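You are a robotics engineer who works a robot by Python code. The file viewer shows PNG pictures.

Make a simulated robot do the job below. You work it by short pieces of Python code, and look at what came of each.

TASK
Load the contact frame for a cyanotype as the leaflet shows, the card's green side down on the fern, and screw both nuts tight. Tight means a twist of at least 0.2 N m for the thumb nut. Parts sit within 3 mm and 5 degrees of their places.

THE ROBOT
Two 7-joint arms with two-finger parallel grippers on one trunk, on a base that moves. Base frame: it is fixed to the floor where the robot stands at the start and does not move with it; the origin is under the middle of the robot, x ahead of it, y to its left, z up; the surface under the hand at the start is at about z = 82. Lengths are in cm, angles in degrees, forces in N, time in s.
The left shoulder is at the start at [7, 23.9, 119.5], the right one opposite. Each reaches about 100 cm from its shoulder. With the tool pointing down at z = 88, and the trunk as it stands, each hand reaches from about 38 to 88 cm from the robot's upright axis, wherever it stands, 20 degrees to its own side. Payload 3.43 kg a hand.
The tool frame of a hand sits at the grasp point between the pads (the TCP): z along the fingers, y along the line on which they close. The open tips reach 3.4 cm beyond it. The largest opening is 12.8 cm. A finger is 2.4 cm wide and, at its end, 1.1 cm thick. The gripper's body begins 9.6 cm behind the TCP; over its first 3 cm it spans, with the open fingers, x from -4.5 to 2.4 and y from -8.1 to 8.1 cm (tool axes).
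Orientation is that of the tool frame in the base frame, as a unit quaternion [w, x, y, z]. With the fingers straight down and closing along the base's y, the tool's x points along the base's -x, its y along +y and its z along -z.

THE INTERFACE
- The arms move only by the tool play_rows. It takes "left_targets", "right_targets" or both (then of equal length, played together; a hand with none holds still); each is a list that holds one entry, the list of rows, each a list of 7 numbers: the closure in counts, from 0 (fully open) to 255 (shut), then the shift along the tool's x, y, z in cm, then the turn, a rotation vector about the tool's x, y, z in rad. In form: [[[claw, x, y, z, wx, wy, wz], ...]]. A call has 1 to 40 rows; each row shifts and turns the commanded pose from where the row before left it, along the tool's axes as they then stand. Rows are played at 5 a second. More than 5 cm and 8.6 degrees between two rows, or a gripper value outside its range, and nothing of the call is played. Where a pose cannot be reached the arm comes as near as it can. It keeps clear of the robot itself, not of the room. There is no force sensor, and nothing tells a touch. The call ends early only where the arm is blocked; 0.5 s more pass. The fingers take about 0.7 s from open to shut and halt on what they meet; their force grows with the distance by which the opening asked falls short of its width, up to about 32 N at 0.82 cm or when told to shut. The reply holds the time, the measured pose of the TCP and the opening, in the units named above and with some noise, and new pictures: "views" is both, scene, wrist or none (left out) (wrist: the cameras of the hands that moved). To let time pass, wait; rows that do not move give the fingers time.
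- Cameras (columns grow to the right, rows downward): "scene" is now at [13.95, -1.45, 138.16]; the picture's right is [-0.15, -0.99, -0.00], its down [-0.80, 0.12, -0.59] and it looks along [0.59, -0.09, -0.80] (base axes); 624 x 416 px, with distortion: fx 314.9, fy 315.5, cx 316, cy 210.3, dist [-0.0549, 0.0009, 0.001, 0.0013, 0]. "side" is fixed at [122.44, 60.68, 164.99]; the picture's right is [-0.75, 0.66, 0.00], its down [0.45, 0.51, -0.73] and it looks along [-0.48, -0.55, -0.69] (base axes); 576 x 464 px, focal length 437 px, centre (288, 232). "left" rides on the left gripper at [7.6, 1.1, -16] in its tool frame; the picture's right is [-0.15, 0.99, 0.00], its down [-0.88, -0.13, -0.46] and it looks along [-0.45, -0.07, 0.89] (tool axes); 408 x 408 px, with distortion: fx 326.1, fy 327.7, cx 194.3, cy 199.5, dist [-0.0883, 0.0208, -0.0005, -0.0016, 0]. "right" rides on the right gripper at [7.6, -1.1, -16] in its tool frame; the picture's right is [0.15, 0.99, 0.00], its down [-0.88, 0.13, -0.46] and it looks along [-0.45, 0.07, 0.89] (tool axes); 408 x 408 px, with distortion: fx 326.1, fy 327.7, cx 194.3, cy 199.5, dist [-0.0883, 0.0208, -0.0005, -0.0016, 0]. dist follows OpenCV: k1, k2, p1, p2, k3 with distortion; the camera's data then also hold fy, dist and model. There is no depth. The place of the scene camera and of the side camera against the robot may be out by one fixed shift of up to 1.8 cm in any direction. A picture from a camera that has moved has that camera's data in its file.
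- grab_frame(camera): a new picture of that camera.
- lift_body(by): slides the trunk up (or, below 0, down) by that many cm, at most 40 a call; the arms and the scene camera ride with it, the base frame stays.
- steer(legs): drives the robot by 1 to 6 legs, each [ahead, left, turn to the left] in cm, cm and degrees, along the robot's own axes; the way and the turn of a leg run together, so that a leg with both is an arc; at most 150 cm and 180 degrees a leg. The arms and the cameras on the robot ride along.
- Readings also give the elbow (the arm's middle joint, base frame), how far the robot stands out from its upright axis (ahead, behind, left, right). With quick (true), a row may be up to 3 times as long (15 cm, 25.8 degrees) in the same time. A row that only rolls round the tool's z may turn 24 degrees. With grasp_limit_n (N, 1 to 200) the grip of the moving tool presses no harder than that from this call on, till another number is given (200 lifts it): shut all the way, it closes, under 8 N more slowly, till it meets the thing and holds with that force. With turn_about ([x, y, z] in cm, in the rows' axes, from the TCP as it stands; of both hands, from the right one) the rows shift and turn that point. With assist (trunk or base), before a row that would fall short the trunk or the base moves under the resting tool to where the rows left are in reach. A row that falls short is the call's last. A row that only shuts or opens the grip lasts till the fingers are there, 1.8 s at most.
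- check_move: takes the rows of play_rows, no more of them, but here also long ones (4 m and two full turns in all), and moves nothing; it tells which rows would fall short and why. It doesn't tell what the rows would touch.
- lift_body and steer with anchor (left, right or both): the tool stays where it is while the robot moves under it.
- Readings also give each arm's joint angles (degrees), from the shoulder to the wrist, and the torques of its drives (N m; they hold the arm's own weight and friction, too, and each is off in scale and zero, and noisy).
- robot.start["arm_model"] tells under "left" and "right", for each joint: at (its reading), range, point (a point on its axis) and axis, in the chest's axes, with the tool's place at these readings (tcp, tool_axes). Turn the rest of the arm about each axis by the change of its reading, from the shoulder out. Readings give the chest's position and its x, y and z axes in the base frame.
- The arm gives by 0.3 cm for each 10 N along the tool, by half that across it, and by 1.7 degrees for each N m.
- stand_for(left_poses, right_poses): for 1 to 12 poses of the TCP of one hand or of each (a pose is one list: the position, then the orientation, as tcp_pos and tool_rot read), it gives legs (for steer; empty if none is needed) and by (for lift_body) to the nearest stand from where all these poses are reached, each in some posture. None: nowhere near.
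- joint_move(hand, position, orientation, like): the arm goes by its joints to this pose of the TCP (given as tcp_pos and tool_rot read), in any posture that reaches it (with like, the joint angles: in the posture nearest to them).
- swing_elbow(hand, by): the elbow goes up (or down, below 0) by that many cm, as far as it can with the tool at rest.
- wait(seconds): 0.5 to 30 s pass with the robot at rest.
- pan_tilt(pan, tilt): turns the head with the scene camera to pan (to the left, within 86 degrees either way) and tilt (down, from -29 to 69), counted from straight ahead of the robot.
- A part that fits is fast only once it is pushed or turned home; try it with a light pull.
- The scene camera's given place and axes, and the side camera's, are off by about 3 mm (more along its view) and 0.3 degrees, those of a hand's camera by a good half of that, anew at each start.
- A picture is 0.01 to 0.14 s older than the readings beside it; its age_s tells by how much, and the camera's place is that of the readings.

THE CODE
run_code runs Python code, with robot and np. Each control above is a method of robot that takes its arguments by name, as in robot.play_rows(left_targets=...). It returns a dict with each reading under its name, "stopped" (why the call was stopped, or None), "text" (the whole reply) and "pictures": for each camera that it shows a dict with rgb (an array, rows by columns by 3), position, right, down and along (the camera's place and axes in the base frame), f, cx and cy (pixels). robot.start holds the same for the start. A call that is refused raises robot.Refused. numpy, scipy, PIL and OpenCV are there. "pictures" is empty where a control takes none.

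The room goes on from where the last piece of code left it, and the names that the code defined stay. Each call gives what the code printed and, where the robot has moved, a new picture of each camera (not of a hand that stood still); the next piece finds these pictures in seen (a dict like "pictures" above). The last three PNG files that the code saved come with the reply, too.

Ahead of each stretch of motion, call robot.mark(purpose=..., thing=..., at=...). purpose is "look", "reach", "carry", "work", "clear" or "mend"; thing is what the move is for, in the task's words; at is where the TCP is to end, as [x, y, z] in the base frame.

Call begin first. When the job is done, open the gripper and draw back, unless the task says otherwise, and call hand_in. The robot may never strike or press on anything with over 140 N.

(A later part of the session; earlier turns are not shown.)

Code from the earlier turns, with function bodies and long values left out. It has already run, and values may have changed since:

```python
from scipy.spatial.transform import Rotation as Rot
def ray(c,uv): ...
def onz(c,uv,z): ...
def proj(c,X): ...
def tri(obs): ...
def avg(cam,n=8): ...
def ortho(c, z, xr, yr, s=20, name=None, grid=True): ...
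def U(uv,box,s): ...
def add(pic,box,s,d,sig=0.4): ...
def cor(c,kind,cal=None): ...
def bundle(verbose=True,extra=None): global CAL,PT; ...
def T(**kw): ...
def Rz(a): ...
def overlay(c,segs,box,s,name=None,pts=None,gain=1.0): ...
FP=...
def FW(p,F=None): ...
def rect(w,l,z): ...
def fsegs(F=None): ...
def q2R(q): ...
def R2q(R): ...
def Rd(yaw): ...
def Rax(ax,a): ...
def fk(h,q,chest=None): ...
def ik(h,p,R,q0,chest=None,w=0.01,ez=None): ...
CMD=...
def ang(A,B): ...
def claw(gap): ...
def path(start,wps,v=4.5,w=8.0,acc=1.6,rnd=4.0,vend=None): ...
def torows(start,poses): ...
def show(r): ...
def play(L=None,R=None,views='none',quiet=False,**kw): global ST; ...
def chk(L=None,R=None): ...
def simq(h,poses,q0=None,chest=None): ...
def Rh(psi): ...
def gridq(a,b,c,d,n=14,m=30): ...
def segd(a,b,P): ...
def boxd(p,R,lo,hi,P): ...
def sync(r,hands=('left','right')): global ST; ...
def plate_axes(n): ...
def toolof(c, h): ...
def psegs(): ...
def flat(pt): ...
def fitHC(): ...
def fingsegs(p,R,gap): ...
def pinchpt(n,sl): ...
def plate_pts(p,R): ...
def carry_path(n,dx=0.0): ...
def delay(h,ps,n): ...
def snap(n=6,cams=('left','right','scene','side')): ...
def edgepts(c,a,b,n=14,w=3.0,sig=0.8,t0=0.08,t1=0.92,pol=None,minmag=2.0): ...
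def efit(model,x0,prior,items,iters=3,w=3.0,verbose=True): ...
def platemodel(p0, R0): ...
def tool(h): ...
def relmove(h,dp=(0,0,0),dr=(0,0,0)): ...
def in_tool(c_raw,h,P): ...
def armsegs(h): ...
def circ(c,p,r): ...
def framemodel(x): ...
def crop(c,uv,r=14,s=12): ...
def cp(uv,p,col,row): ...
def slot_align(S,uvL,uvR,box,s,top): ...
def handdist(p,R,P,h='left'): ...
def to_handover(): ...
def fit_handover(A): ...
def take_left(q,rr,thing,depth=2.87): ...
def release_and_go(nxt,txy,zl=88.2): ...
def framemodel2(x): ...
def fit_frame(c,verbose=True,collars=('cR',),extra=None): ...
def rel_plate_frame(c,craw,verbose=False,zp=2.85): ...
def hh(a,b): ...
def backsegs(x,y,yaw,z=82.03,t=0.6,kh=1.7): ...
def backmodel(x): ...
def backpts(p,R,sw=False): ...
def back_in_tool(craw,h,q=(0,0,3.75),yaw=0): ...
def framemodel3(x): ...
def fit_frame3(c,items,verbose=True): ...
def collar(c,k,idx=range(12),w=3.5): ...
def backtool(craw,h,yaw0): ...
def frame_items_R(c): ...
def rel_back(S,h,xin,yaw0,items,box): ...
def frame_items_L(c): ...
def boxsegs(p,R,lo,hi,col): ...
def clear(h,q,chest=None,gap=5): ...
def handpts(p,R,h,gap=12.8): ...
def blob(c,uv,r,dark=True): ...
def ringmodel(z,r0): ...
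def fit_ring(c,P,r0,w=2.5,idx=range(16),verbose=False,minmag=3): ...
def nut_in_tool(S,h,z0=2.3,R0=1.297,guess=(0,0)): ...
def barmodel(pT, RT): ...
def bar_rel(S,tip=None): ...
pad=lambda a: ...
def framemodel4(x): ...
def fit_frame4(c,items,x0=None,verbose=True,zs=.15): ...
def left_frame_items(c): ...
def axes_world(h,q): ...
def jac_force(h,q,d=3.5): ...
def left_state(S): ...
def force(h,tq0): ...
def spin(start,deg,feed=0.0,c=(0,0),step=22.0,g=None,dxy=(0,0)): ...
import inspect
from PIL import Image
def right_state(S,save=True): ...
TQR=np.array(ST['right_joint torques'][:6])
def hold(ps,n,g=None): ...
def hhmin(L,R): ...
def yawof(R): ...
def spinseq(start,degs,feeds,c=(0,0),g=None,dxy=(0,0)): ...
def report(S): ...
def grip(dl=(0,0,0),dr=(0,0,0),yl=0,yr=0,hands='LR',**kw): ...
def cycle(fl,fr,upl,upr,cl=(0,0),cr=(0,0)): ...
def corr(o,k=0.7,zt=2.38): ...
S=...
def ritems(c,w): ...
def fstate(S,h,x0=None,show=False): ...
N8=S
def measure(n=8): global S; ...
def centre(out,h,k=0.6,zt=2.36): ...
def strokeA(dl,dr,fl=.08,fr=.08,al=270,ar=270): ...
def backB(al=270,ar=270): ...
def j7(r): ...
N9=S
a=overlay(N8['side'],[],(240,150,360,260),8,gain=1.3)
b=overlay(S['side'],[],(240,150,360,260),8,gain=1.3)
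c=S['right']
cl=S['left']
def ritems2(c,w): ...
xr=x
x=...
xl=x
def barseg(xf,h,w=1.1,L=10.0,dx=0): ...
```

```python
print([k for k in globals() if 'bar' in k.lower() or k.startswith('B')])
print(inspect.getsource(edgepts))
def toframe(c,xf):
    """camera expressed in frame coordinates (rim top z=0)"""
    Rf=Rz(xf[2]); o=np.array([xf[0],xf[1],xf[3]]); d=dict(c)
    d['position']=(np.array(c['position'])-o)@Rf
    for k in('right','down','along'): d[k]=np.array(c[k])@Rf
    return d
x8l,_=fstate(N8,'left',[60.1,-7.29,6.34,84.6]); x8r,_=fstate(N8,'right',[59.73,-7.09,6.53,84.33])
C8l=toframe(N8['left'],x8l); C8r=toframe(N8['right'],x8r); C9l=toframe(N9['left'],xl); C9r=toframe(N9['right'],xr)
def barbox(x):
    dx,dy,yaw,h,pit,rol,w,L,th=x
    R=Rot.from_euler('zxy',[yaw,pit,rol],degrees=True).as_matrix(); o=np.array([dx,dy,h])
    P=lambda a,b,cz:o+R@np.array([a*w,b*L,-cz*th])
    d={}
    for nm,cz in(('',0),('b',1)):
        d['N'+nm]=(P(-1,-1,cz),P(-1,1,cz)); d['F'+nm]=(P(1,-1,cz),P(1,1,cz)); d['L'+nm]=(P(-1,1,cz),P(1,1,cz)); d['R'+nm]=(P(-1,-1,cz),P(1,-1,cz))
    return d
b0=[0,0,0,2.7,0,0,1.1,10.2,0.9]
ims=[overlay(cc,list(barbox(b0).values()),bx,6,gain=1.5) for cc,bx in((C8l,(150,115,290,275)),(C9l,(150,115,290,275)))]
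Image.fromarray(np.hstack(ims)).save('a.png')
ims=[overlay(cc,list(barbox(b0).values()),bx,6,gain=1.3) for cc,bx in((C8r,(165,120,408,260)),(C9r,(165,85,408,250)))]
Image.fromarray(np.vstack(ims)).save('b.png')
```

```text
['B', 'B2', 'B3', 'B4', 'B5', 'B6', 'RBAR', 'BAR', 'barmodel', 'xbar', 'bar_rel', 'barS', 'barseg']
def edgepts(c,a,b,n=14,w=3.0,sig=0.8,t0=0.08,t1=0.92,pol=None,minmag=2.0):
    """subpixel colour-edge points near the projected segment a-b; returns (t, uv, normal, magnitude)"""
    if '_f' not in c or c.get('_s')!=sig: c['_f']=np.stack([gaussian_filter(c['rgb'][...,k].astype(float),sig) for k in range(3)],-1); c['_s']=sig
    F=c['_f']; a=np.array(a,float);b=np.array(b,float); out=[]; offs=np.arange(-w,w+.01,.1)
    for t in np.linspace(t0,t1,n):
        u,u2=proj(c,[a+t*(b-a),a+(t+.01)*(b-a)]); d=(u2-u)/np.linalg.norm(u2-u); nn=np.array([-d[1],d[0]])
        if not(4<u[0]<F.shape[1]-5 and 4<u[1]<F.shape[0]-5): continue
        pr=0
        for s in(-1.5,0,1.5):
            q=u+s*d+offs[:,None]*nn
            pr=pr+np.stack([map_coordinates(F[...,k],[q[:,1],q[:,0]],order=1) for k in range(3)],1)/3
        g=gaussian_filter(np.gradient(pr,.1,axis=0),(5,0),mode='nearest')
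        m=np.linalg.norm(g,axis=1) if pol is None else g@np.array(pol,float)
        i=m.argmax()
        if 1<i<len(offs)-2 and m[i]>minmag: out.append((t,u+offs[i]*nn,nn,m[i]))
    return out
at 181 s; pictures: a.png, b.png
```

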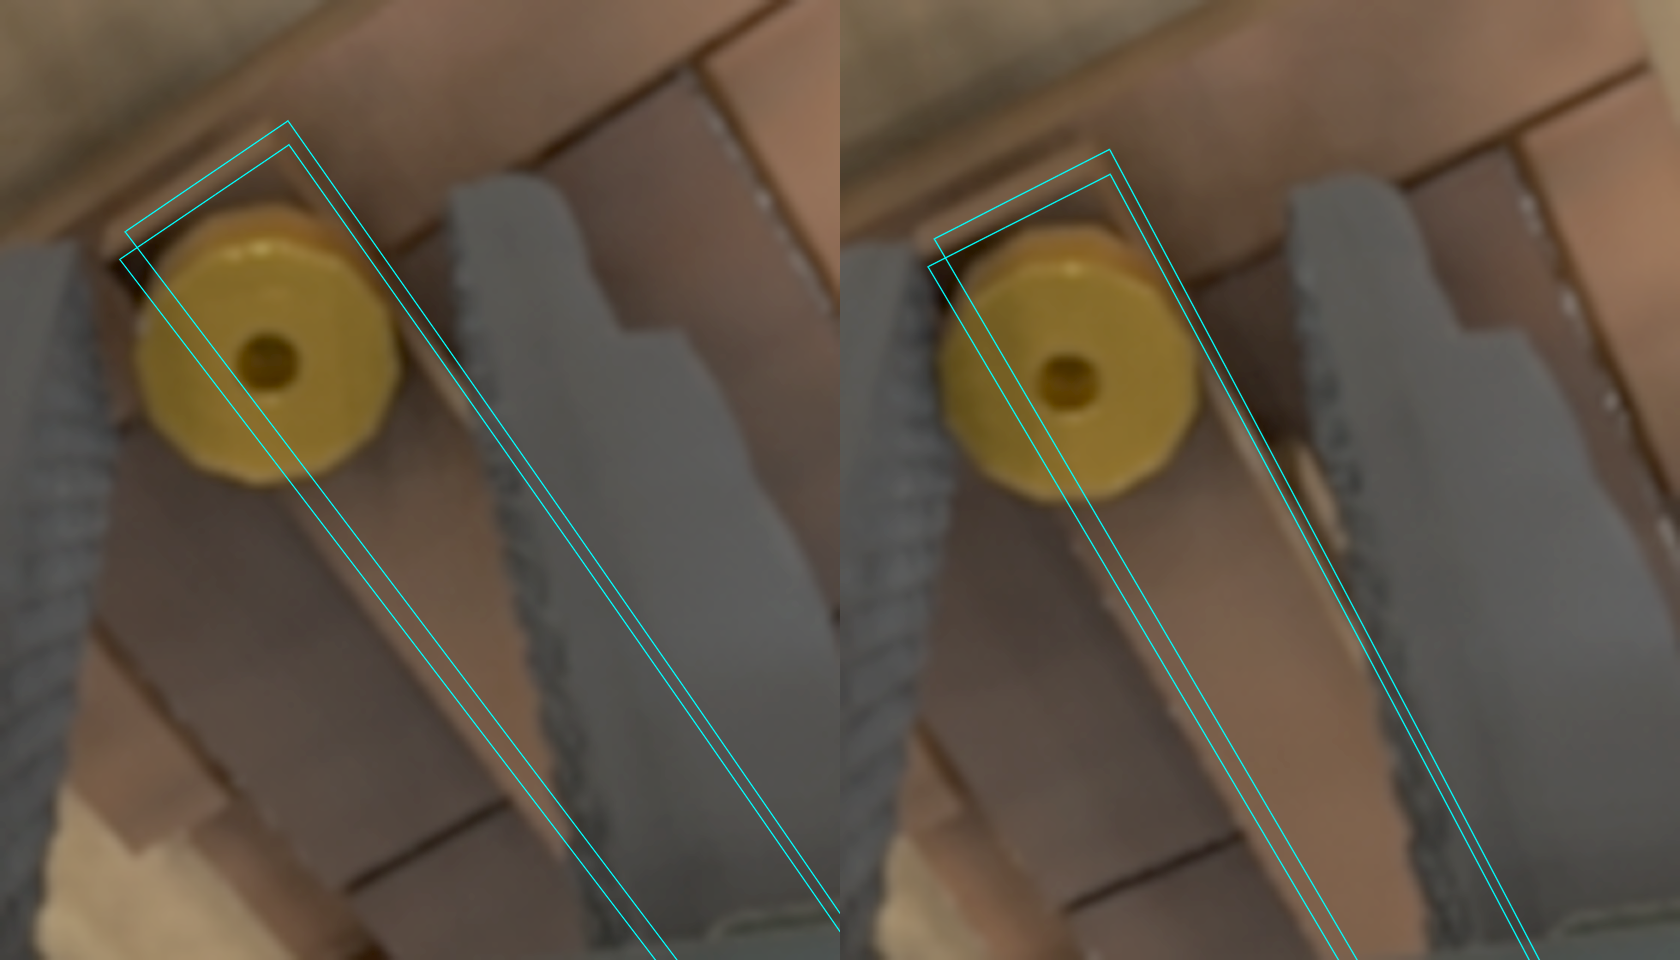

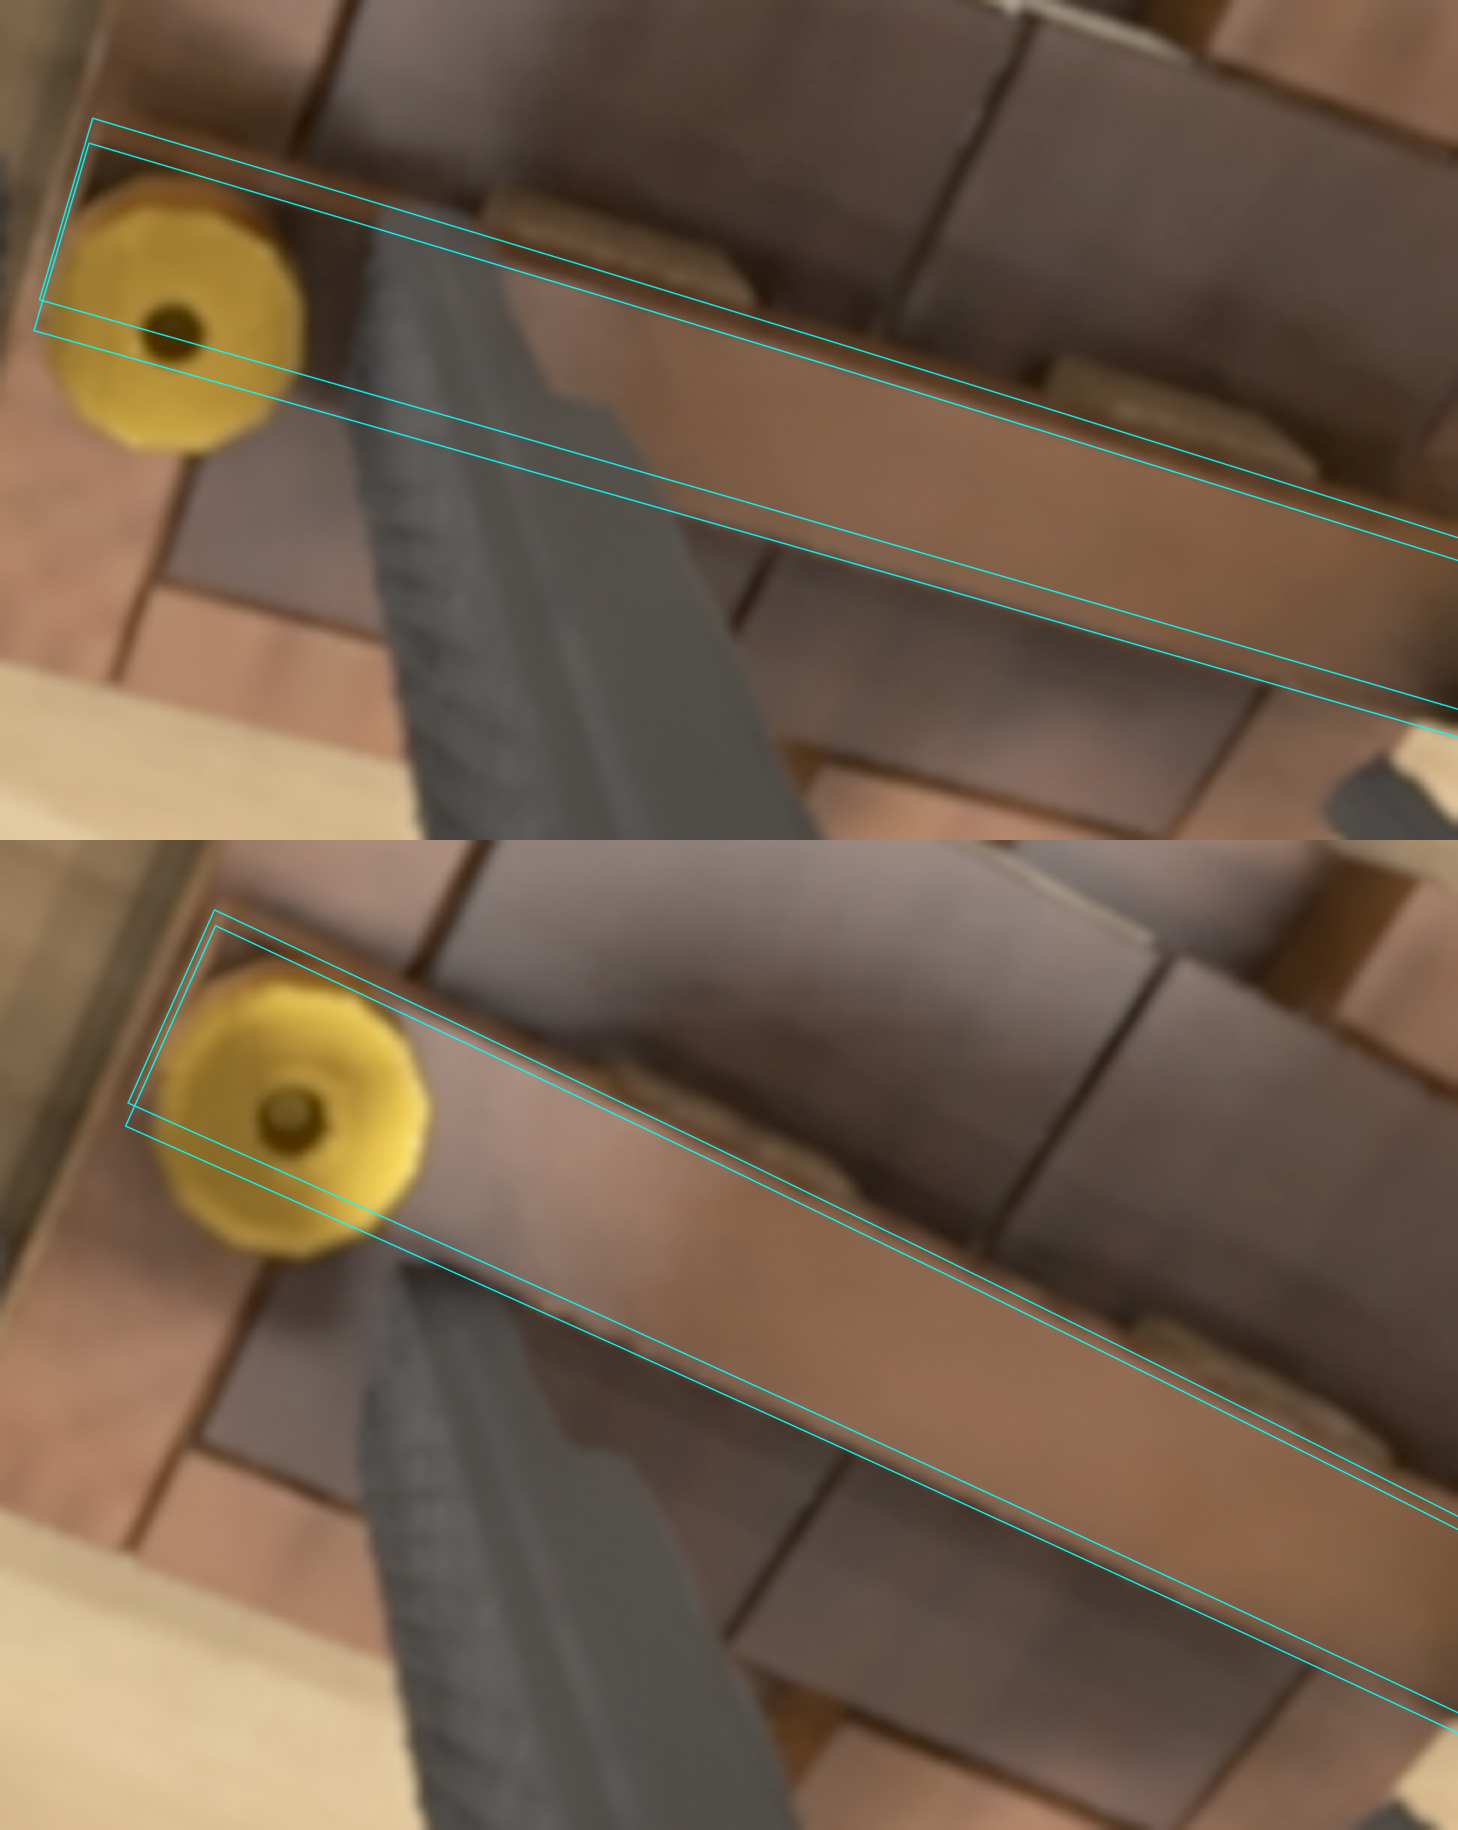

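```python
p0,R0,g0=CMD['right']
GO=claw(3.9)
pa=p0+np.array([0.12,0.03,0.6]); pb,_=relmove('right',(2.74,0.62,-0.45))
pm=p0+R0@np.array([0.5,0.35,-0.75])
Rr=path(CMD['right'],[(pa,None,GO,0.35),(pm,None,GO,0.8),(pb,None,GO,1.0)],v=1.0,rnd=0.3)
pl,_=relmove('left',(-0.15,-0.48,-0.24))
Ll=path(CMD['left'],[(pl,None,GO)],v=0.3)
print(len(Rr),len(Ll),pb,pl)
robot.mark(purpose='mend',thing='thumb nuts: take hold again after the frame was nudged',at=list(pb.round(1)))
r=play(L=Ll,R=Rr)
XF={'left':xl[:4].copy(),'right':xr[:4].copy()}
out=measure()
```

```text
6 2 [ 58.41592095 -16.26379194  91.4832214 ] [58.23018357  1.51215789 91.39462303]
left [58.26  1.58 91.49] err [0.03 0.07 0.1 ] [-0.03 -0.16 -0.04] gap 3.9 q [92.2, 11.1, -121.6, 92.4, -89.4, 58.6, 150.6] elb [49.7, 29.53, 132.64] tq [24.8, -1.44, 6.45, -1.57, 0.04, 0.01, 0.05]
right [ 58.   -16.09  91.2 ] err [-0.42  0.17 -0.28] [-0.24  0.08  0.06] gap 3.96 q [76.5, 34.2, -98.6, 101.2, -104.7, 76.8, -125.4] elb [43.31, -45.26, 123.92] tq [25.24, -0.15, 9.85, 0.0, 0.1, -0.21, -0.35]
t 182.8 stopped None chest [0.57, -0.03, 132.87]
left frame [58.28 -7.46 -1.06 84.54] tip [0.1  0.05 3.09] nut [0.12 0.01 2.56] depth size/parallax 0.53 0.48
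right frame [58.   -7.06 -0.99 84.48] tip [-0.04 -0.01  2.91] nut [-0.14  0.    2.71] depth size/parallax 0.20 0.46
at 183 s; pictures: scene, right, left, side, a.png
```

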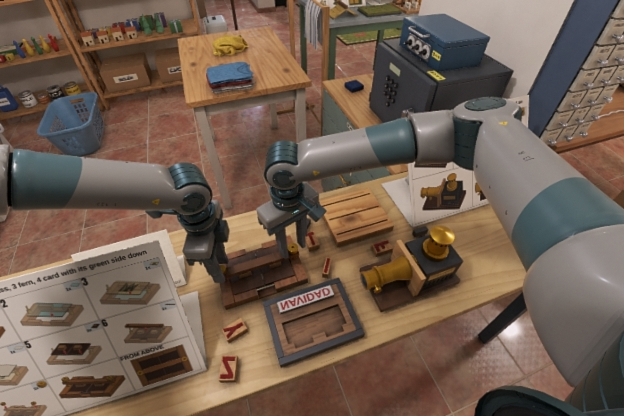

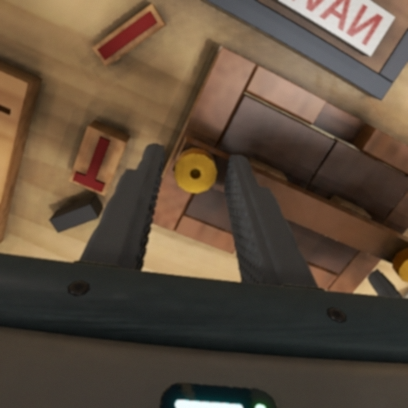

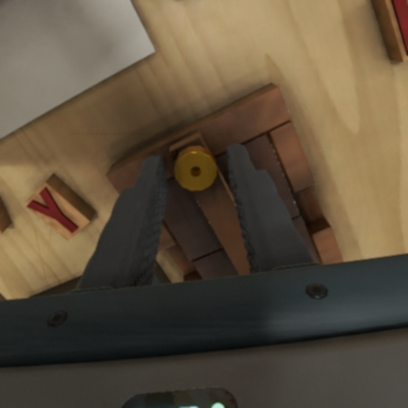

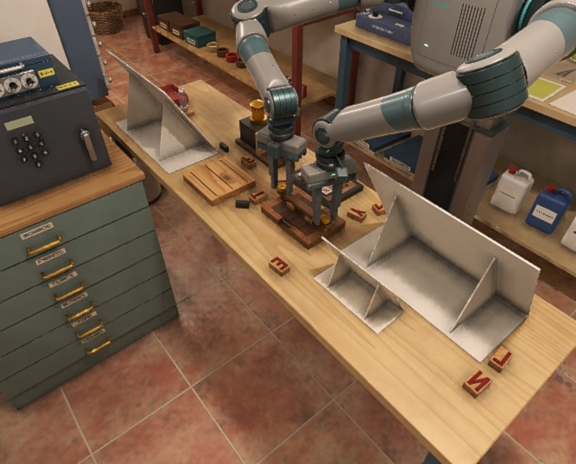

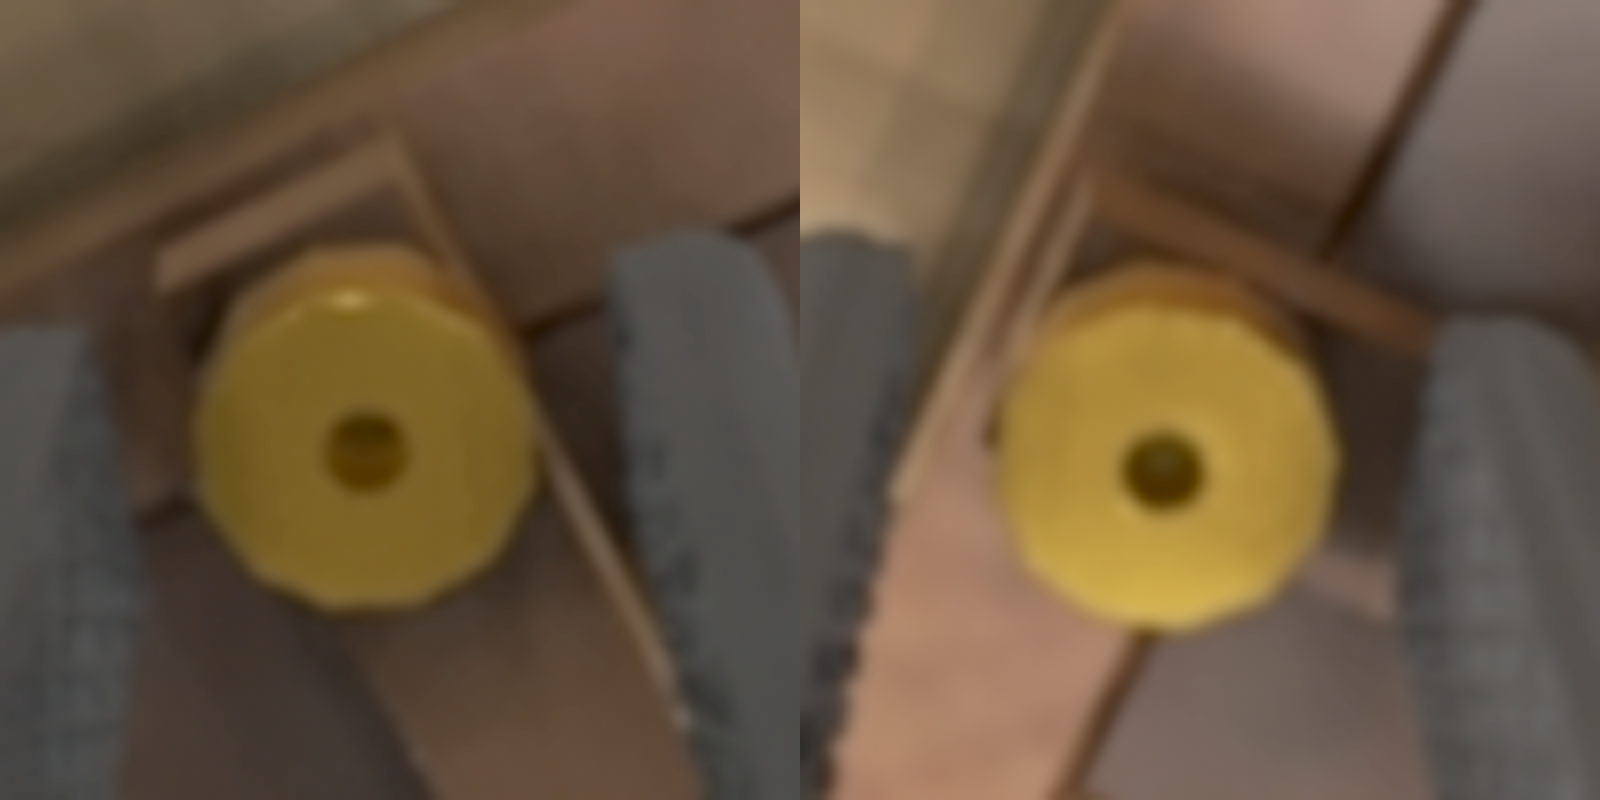

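```python
pl,Rl=relmove('left',(0.09,0.02,0.03)); pr_,Rr_=relmove('right',(-0.05,0,-0.03))
Ll=[(pl,Rl,CMD['left'][2])]+[(pl,Rl,255)]*3; Rr=[(pr_,Rr_,CMD['right'][2])]+[(pr_,Rr_,255)]*3
w=np.cumsum([.5,1,1.3,1.3,1,.5]); w/=w[-1]
Ll+=[(pl+np.array([0.4,0.03,0])*t,Rl,255) for t in w]; Rr+=[(pr_+np.array([2.36,0.11,0])*t,Rr_,255) for t in w]
robot.mark(purpose='mend',thing='contact frame: slide it back to its place',at=[60.3,-16.0,91.2])
r=play(L=Ll,R=Rr,grasp_limit_n=12)
XF={'left':np.array([59.65,-7.3,5.2,84.54]),'right':np.array([59.4,-7.05,5.2,84.45])}
S=snap(8)
for h in('left','right'):
    x,t=fstate(S,h,show=True); XF[h]=x[:4].copy(); nut_in_tool(S,h,2.6)
```

```text
left [58.79  1.66 91.41] err [0.11 0.04 0.05] [-0.25 -0.04  0.05] gap 2.52 q [92.1, 11.4, -121.3, 91.6, -88.8, 58.8, 149.3] elb [49.44, 29.72, 132.51] tq [25.19, 2.8, 6.39, -3.6, -0.29, 0.43, 0.1]
right [ 60.56 -16.09  91.2 ] err [-0.26  0.05 -0.31] [-0.04  0.34  0.17] gap 2.36 q [77.6, 32.5, -98.9, 96.0, -102.3, 75.9, -129.3] elb [43.86, -44.18, 124.38] tq [28.37, 0.42, 10.78, -1.16, -0.13, 0.11, -0.34]
t 187.4 stopped None chest [0.73, -0.02, 132.59]
FL:11/+0.10/0.40 FR:8/-0.01/0.10 NL:5/-0.10/0.08 Lb:8/-0.01/0.08 nFL:5/+0.10/0.12 nFR:5/-0.01/0.05
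left [59.68 -7.29  4.9  84.62] tip in tool [-0.026  0.072  3.033]
at z0 [-0.089  0.019  1.278  0.303] by size [-0.201  0.004  2.872]
NR:10/-0.01/0.20 NL:1/-0.19/0.00 FR:4/-0.01/0.29 FL:8/-0.03/0.12 R:6/-0.25/0.56 nNL:5/-0.13/0.05 nNR:5/-0.01/0.10 nFL:4/-0.03/0.08
right [59.39 -7.21  4.99 84.44] tip in tool [0.176 0.012 3.002]
at z0 [ 0.135 -0.011  1.246  0.308] by size [-0.171  0.037  3.364]
at 187 s; pictures: scene, right, left, side
```

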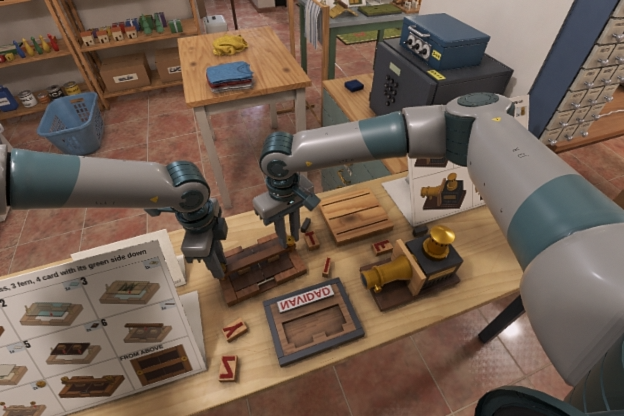

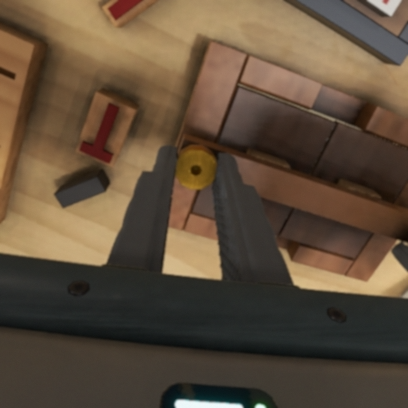

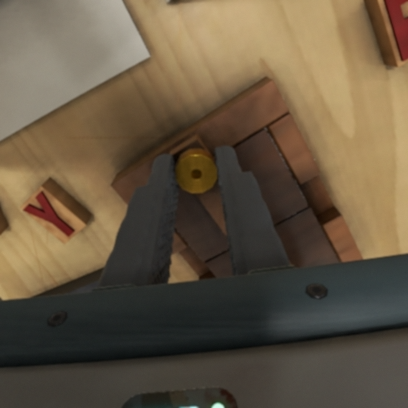

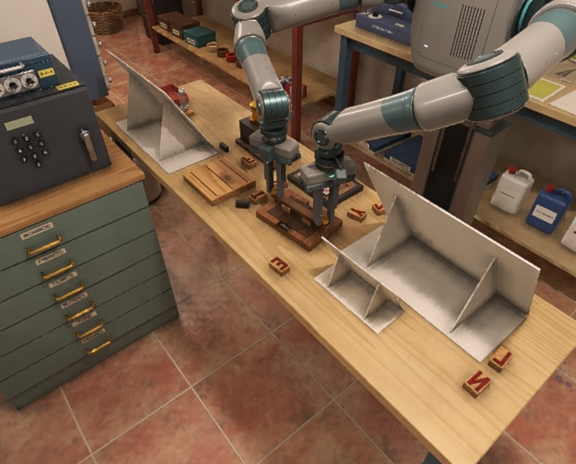

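```python
Rr=spin(CMD['right'],-270,0.07,c=(0.13,0),step=23); Ll=hold(CMD['left'],7); Ll+=spin(Ll[-1],-270,0.07,c=(-0.04,0.02),step=23)
robot.mark(purpose='work',thing='screw the thumb nuts down',at=[60.3,-16.0,91.1])
r=play(L=Ll,R=Rr); print(j7(r))
S=snap(6); T1=S
for h in('left','right'): nut_in_tool(S,h,2.6)
a=overlay(S['left'],[],(150,115,250,215),8,gain=1.4); b=overlay(S['right'],[],(150,115,250,215),8,gain=1.0)
Image.fromarray(np.hstack([a,b])).save('a.png')
```

```text
left [58.44  1.82 91.16] err [-0.2   0.25 -0.13] [-0.11  0.02 -0.17] gap 2.39 q [91.8, 11.8, -120.1, 92.1, -89.4, 60.2, -120.5] elb [49.44, 29.91, 131.92] tq [25.94, 0.27, 7.57, -3.26, -0.5, -0.5, 0.01]
right [ 60.27 -15.93  91.31] err [-0.4   0.12 -0.13] [0.21 0.27 0.27] gap 2.48 q [60.6, 31.6, -72.3, 96.7, -114.4, 93.8, 135.2] elb [40.79, -43.6, 114.0] tq [24.59, 0.49, 9.09, 1.91, 0.0, -0.62, -0.31]
t 192.8 stopped None chest [0.48, 0.01, 131.98]
j7 L 0.01 R -0.31 gaps 2.39 2.48
at z0 [-0.394  0.014  1.285  0.303] by size [-0.469  0.005  2.773]
at z0 [ 0.054 -0.013  1.254  0.352] by size [-0.199  0.026  3.227]
at 193 s; pictures: scene, right, left, side, a.png
```

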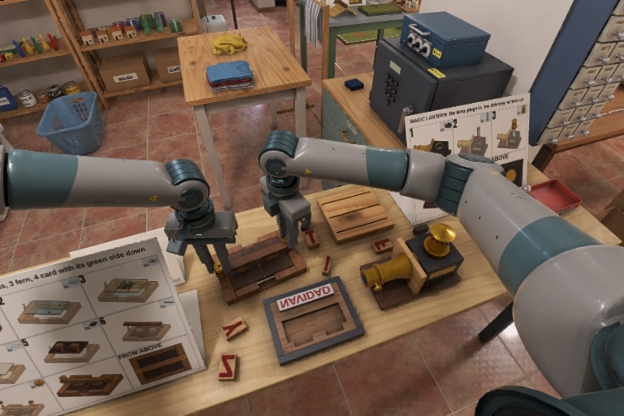

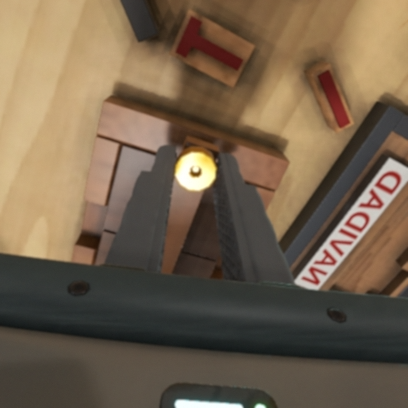

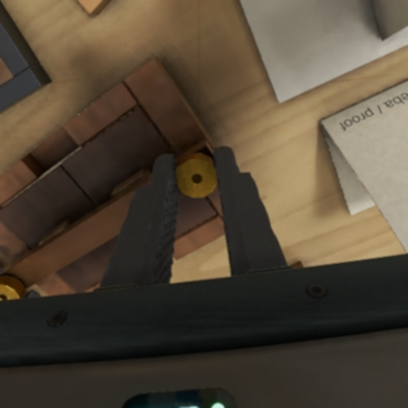

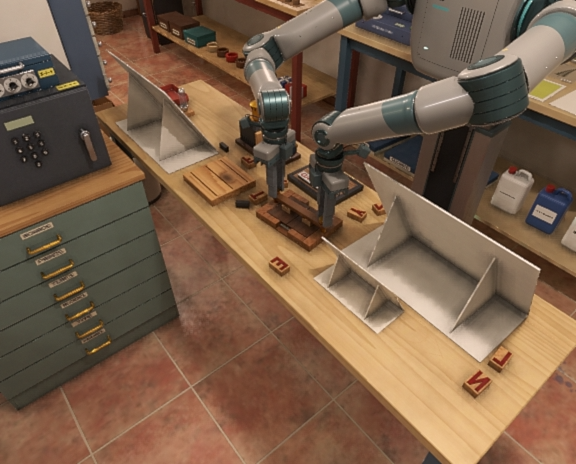

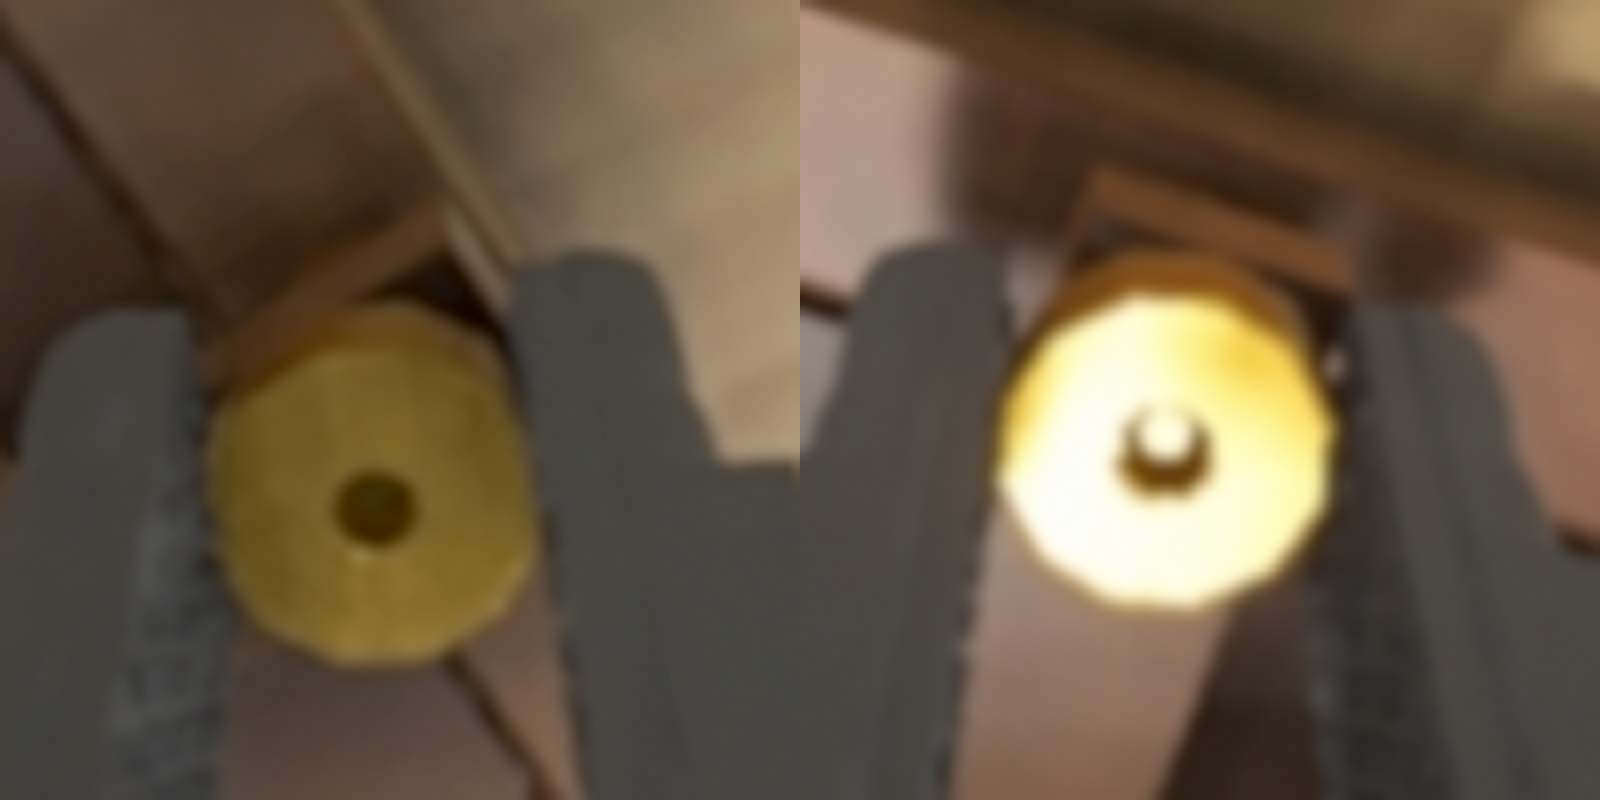

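```python
def arch(ps,hgt):
    n=len(ps); return [(p+np.array([0,0,hgt*min(1,np.sin(np.pi*(i+1)/n)*1.8)]),R,g) for i,(p,R,g) in enumerate(ps)]
def backB(tl,tr,al=270,ar=270,hands='LR'):
    Ll=Rr=None
    if 'L' in hands:
        d=np.array(tl)-CMD['left'][0]; Ll=hold(CMD['left'],2,GO); Ll+=arch(spin(Ll[-1],al,-d[2],step=23,dxy=d[:2]),0.15)
    if 'R' in hands:
        d=np.array(tr)-CMD['right'][0]; Rr=hold(CMD['right'],7 if 'L' in hands else 0); Rr+=hold(CMD['right'],2,GO); Rr+=arch(spin(Rr[-1],ar,-d[2],step=23,dxy=d[:2]),0.2)
    return Ll,Rr
TL=np.array([58.74,1.58,91.33]); TR=np.array([60.63,-16.1,91.50])
Ll,Rr=backB(TL,TR); r=play(L=Ll,R=Rr); out=measure()
```

```text
left [58.74  1.66 91.33] err [0.   0.08 0.  ] [ 0.07 -0.09 -0.04] gap 3.89 q [93.9, 10.6, -123.2, 92.1, -87.2, 57.4, 149.6] elb [49.28, 29.14, 133.24] tq [25.62, 0.48, 7.49, -2.36, 0.11, 0.02, -0.08]
right [ 60.27 -15.97  91.29] err [-0.36  0.13 -0.21] [0.07 0.36 0.06] gap 3.87 q [77.9, 32.8, -98.5, 96.9, -102.1, 76.4, -128.9] elb [43.69, -44.34, 124.02] tq [27.11, -1.28, 9.8, -0.58, 0.24, -0.17, -0.36]
t 198.1 stopped None chest [0.68, -0.07, 132.02]
left frame [59.7  -7.27  4.94 84.53] tip [-0.02  0.14  2.97] nut [-0.11  0.09  2.68] depth size/parallax 0.29 0.51
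right frame [59.34 -7.13  5.06 84.41] tip [-0.09 -0.1   2.95] nut [-0.12 -0.12  2.6 ] depth size/parallax 0.35 0.43
at 198 s; pictures: scene, right, left, side, a.png
```

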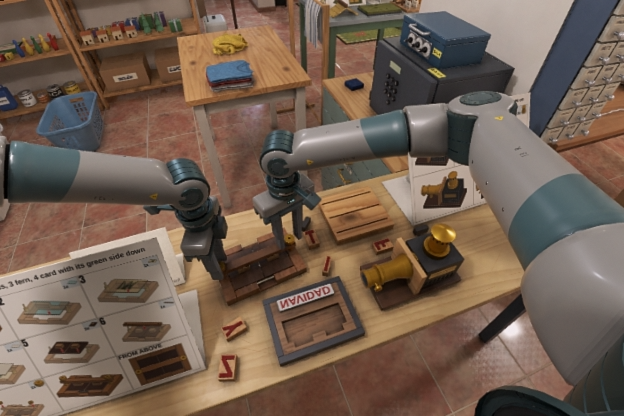

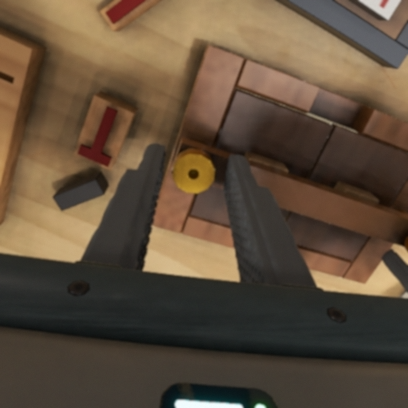

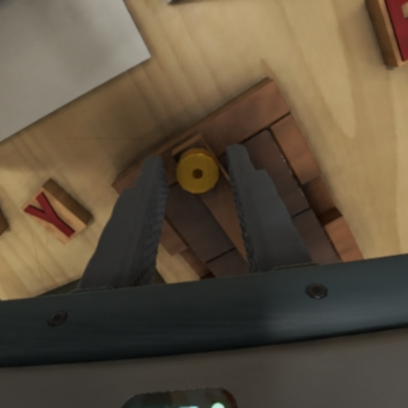

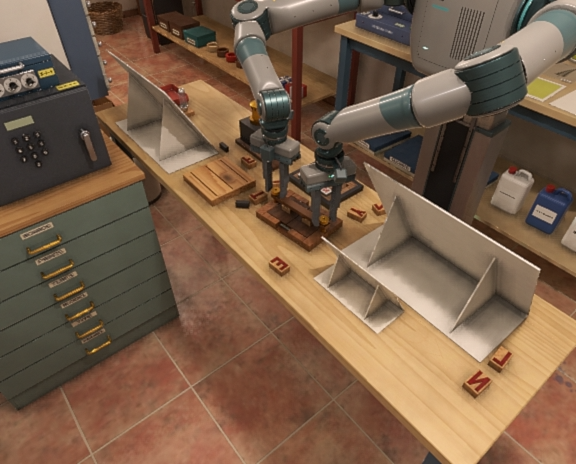

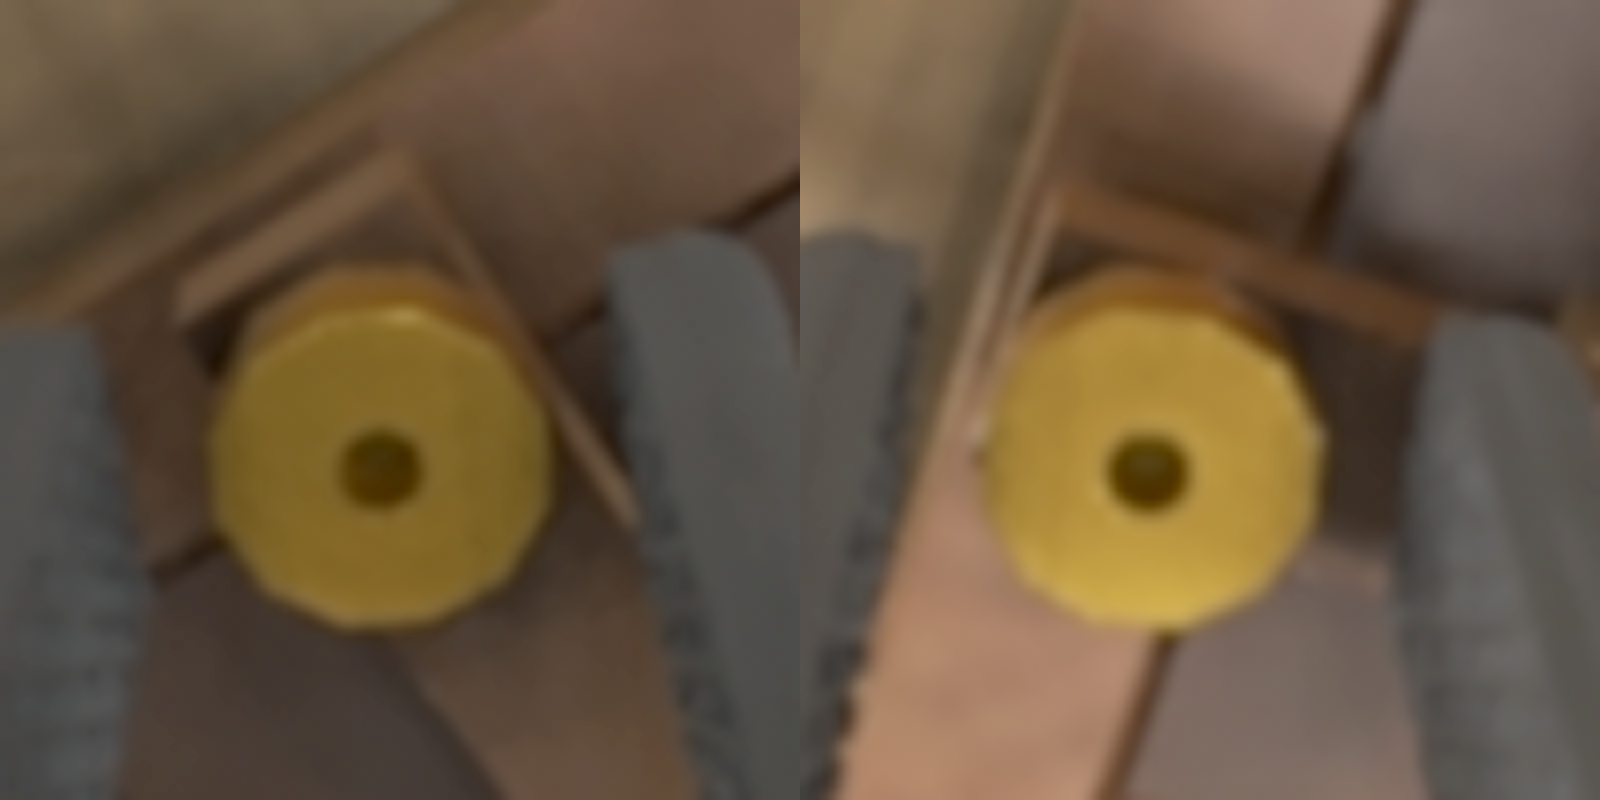

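```python
g=robot.grab_frame(camera='left'); print([k for k in g.keys()])
def centre(out,h,k=0.7,zt=2.95):
    q,xx,t=out[h]; d=np.array([k*((q[0]+t[0])/2+0.04),k*q[1],0.5*(t[2]-zt)]); return d
def strokeA(dl,dr,fl=.07,fr=.07,al=270,ar=270):
    p,R=relmove('left',dl); Ll=[(p,R,CMD['left'][2])]+[(p,R,255)]*2
    p,R=relmove('right',dr); Rr=[(p,R,CMD['right'][2])]+[(p,R,255)]*2
    Rr+=spin(Rr[-1],-ar,fr,step=23); Ll+=hold(Ll[-1],7); Ll+=spin(Ll[-1],-al,fl,step=23,dxy=(0.1,-0.08))
    return Ll,Rr
def gripped():
    global S
    S=snap(5); o={}
    for h in('left','right'): o[h]=nut_in_tool(S,h,2.65,guess=(-0.1,0))[1]
    a=overlay(S['left'],[],(150,115,250,215),8,gain=1.4); b=overlay(S['right'],[],(150,115,250,215),8,gain=1.0)
    Image.fromarray(np.hstack([a,b])).save('a.png'); return o
dl,dr=centre(out,'left'),centre(out,'right'); print(dl.round(2),dr.round(2))
Ll,Rr=strokeA(dl,dr); TL=Ll[0][0].copy(); TR=Rr[0][0].copy()
robot.mark(purpose='work',thing='screw the thumb nuts down',at=[60.3,-16.0,91.2])
r=play(L=Ll,R=Rr,grasp_limit_n=15); print(j7(r)); og=gripped(); T2=S
```

```text
['stopped', 'text', 'taken', 'pictures']
[-0.02  0.06  0.01] [-0.04 -0.08 -0.  ]
left [58.9   1.54 91.1 ] err [ 0.01  0.08 -0.15] [ 0.11 -0.02 -0.04] gap 2.55 q [91.7, 11.8, -119.3, 91.5, -89.3, 61.0, -120.9] elb [49.85, 29.73, 131.48] tq [25.21, -0.01, 9.4, -0.78, 0.04, -0.88, -0.06]
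right [ 60.15 -16.    91.08] err [-0.54  0.17 -0.35] [-0.25  0.05  0.11] gap 2.35 q [60.8, 31.7, -72.4, 97.2, -114.6, 94.2, 135.7] elb [40.62, -43.73, 114.04] tq [26.26, -0.43, 9.78, 1.74, 0.04, -0.64, -0.37]
t 204.2 stopped None chest [0.65, -0.14, 131.78]
j7 L -0.06 R -0.37 gaps 2.55 2.35
at z0 [-0.168  0.006  1.299  0.312] by size [-0.157  0.007  2.622]
at z0 [-0.071  0.002  1.261  0.356] by size [-0.288  0.036  3.18 ]
at 204 s; pictures: scene, right, left, side, a.png
```

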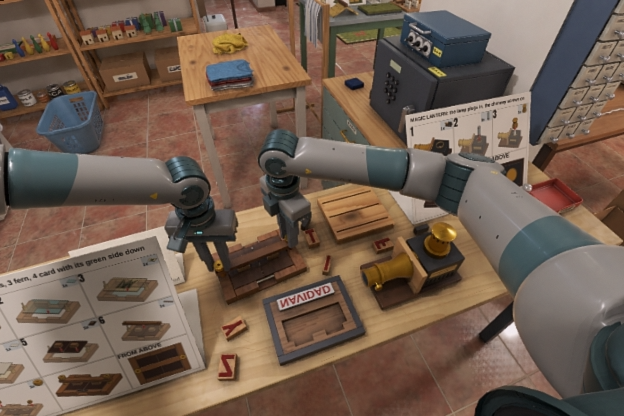

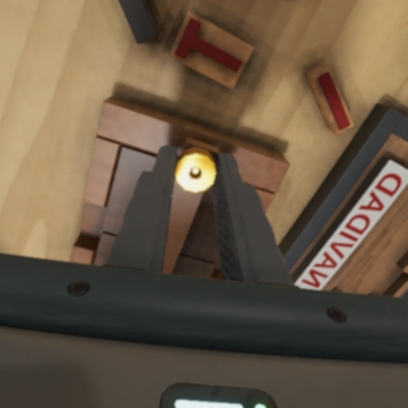

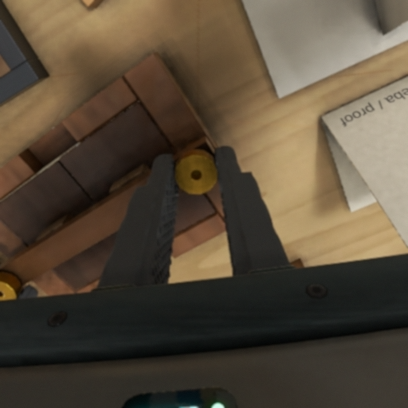

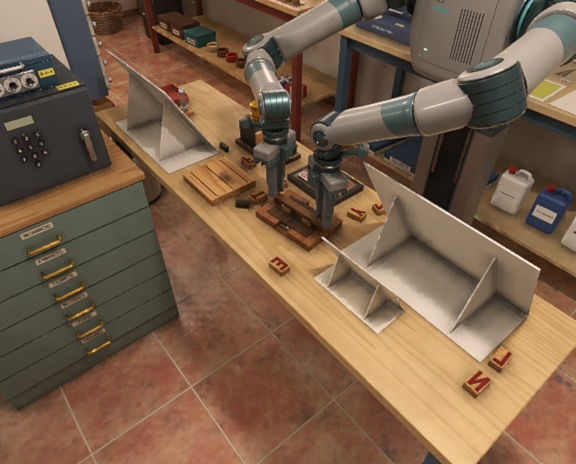

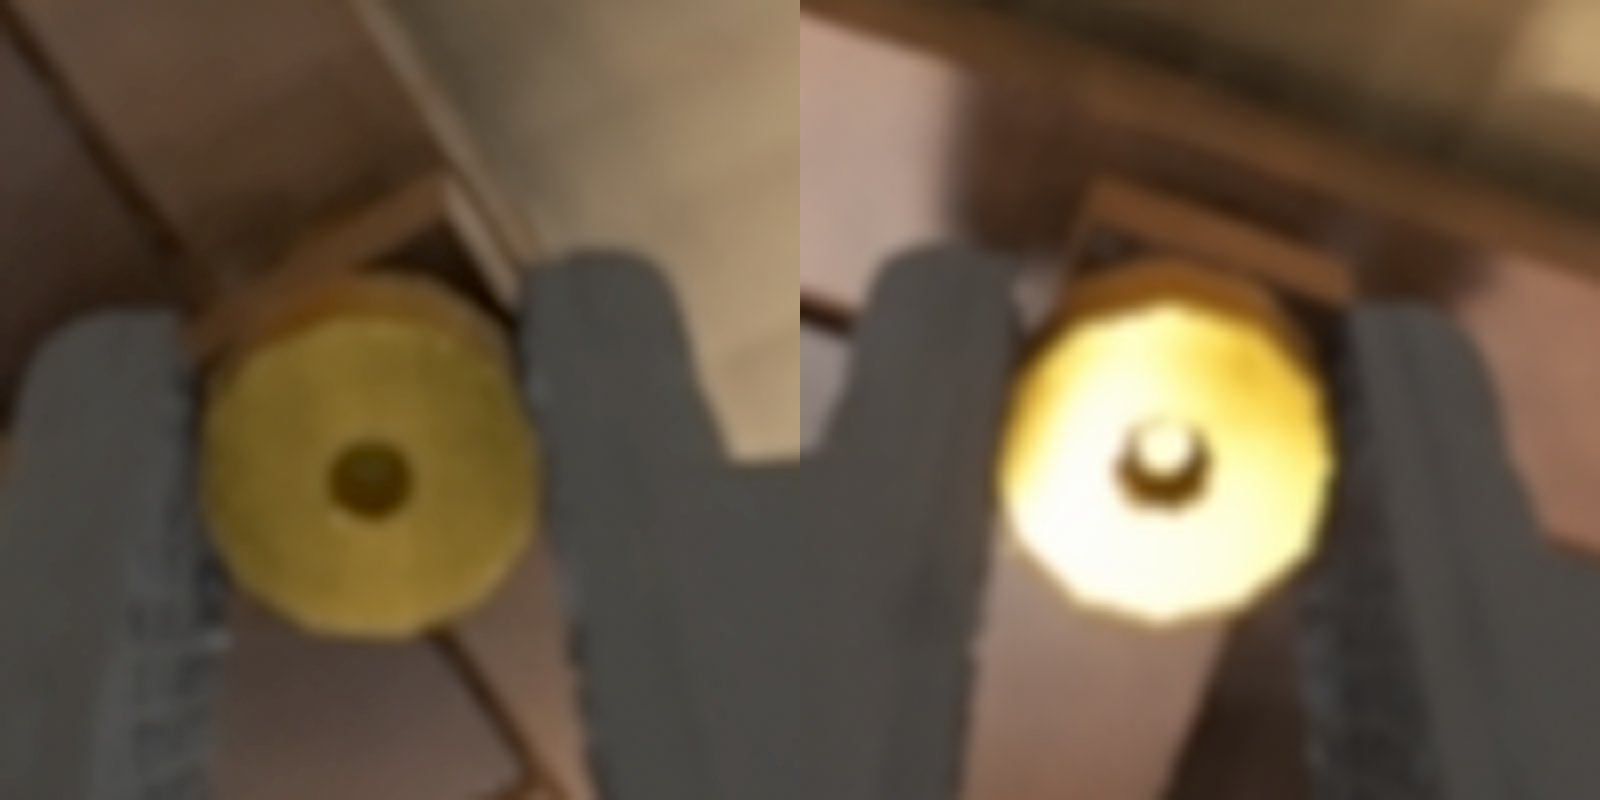

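```python
def onecycle():
    global TL,TR,out,og
    Ll,Rr=backB(TL,TR); r=play(L=Ll,R=Rr,quiet=True)
    if r['stopped']: return False
    out=measure()
    dl,dr=centre(out,'left'),centre(out,'right'); print('corr',dl.round(2),dr.round(2))
    if max(abs(dl).max(),abs(dr).max())>0.25: print('big'); return False
    Ll,Rr=strokeA(dl,dr); TL=Ll[0][0].copy(); TR=Rr[0][0].copy()
    r=play(L=Ll,R=Rr); print(j7(r)); og=gripped(); return not r['stopped']
robot.mark(purpose='work',thing='screw the thumb nuts down',at=[60.3,-16.0,91.2])
onecycle(); T3=S
```

```text
left frame [59.83 -7.37  4.46 84.49] tip [0.04 0.13 2.89] nut [-0.08  0.06  2.6 ] depth size/parallax 0.29 0.57
right frame [59.51 -7.17  4.53 84.46] tip [-0.03  0.02  2.91] nut [-0.1   0.01  2.66] depth size/parallax 0.25 0.43
corr [ 0.01  0.04 -0.03] [-0.02  0.   -0.02]
left [58.89  1.71 91.13] err [-0.05  0.25 -0.15] [ 0.32 -0.17 -0.04] gap 2.5 q [90.3, 11.7, -119.3, 90.8, -90.8, 60.9, -120.8] elb [49.34, 29.87, 131.41] tq [24.52, -1.74, 8.68, -0.63, 0.27, -1.28, -0.01]
right [ 60.35 -15.93  91.04] err [-0.36  0.23 -0.41] [-0.04  0.32  0.21] gap 2.52 q [59.5, 31.3, -72.0, 96.1, -115.6, 93.6, 134.7] elb [40.28, -43.58, 114.26] tq [25.58, -0.76, 9.67, 2.83, 0.36, -0.91, -0.33]
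t 215.7 stopped None chest [0.66, -0.01, 132.82]
j7 L -0.01 R -0.33 gaps 2.50 2.52
at z0 [-0.345  0.007  1.305  0.309] by size [-0.298  0.013  2.539]
at z0 [-0.1   -0.003  1.27   0.363] by size [-0.261  0.022  3.041]
at 216 s; pictures: scene, side, a.png
```

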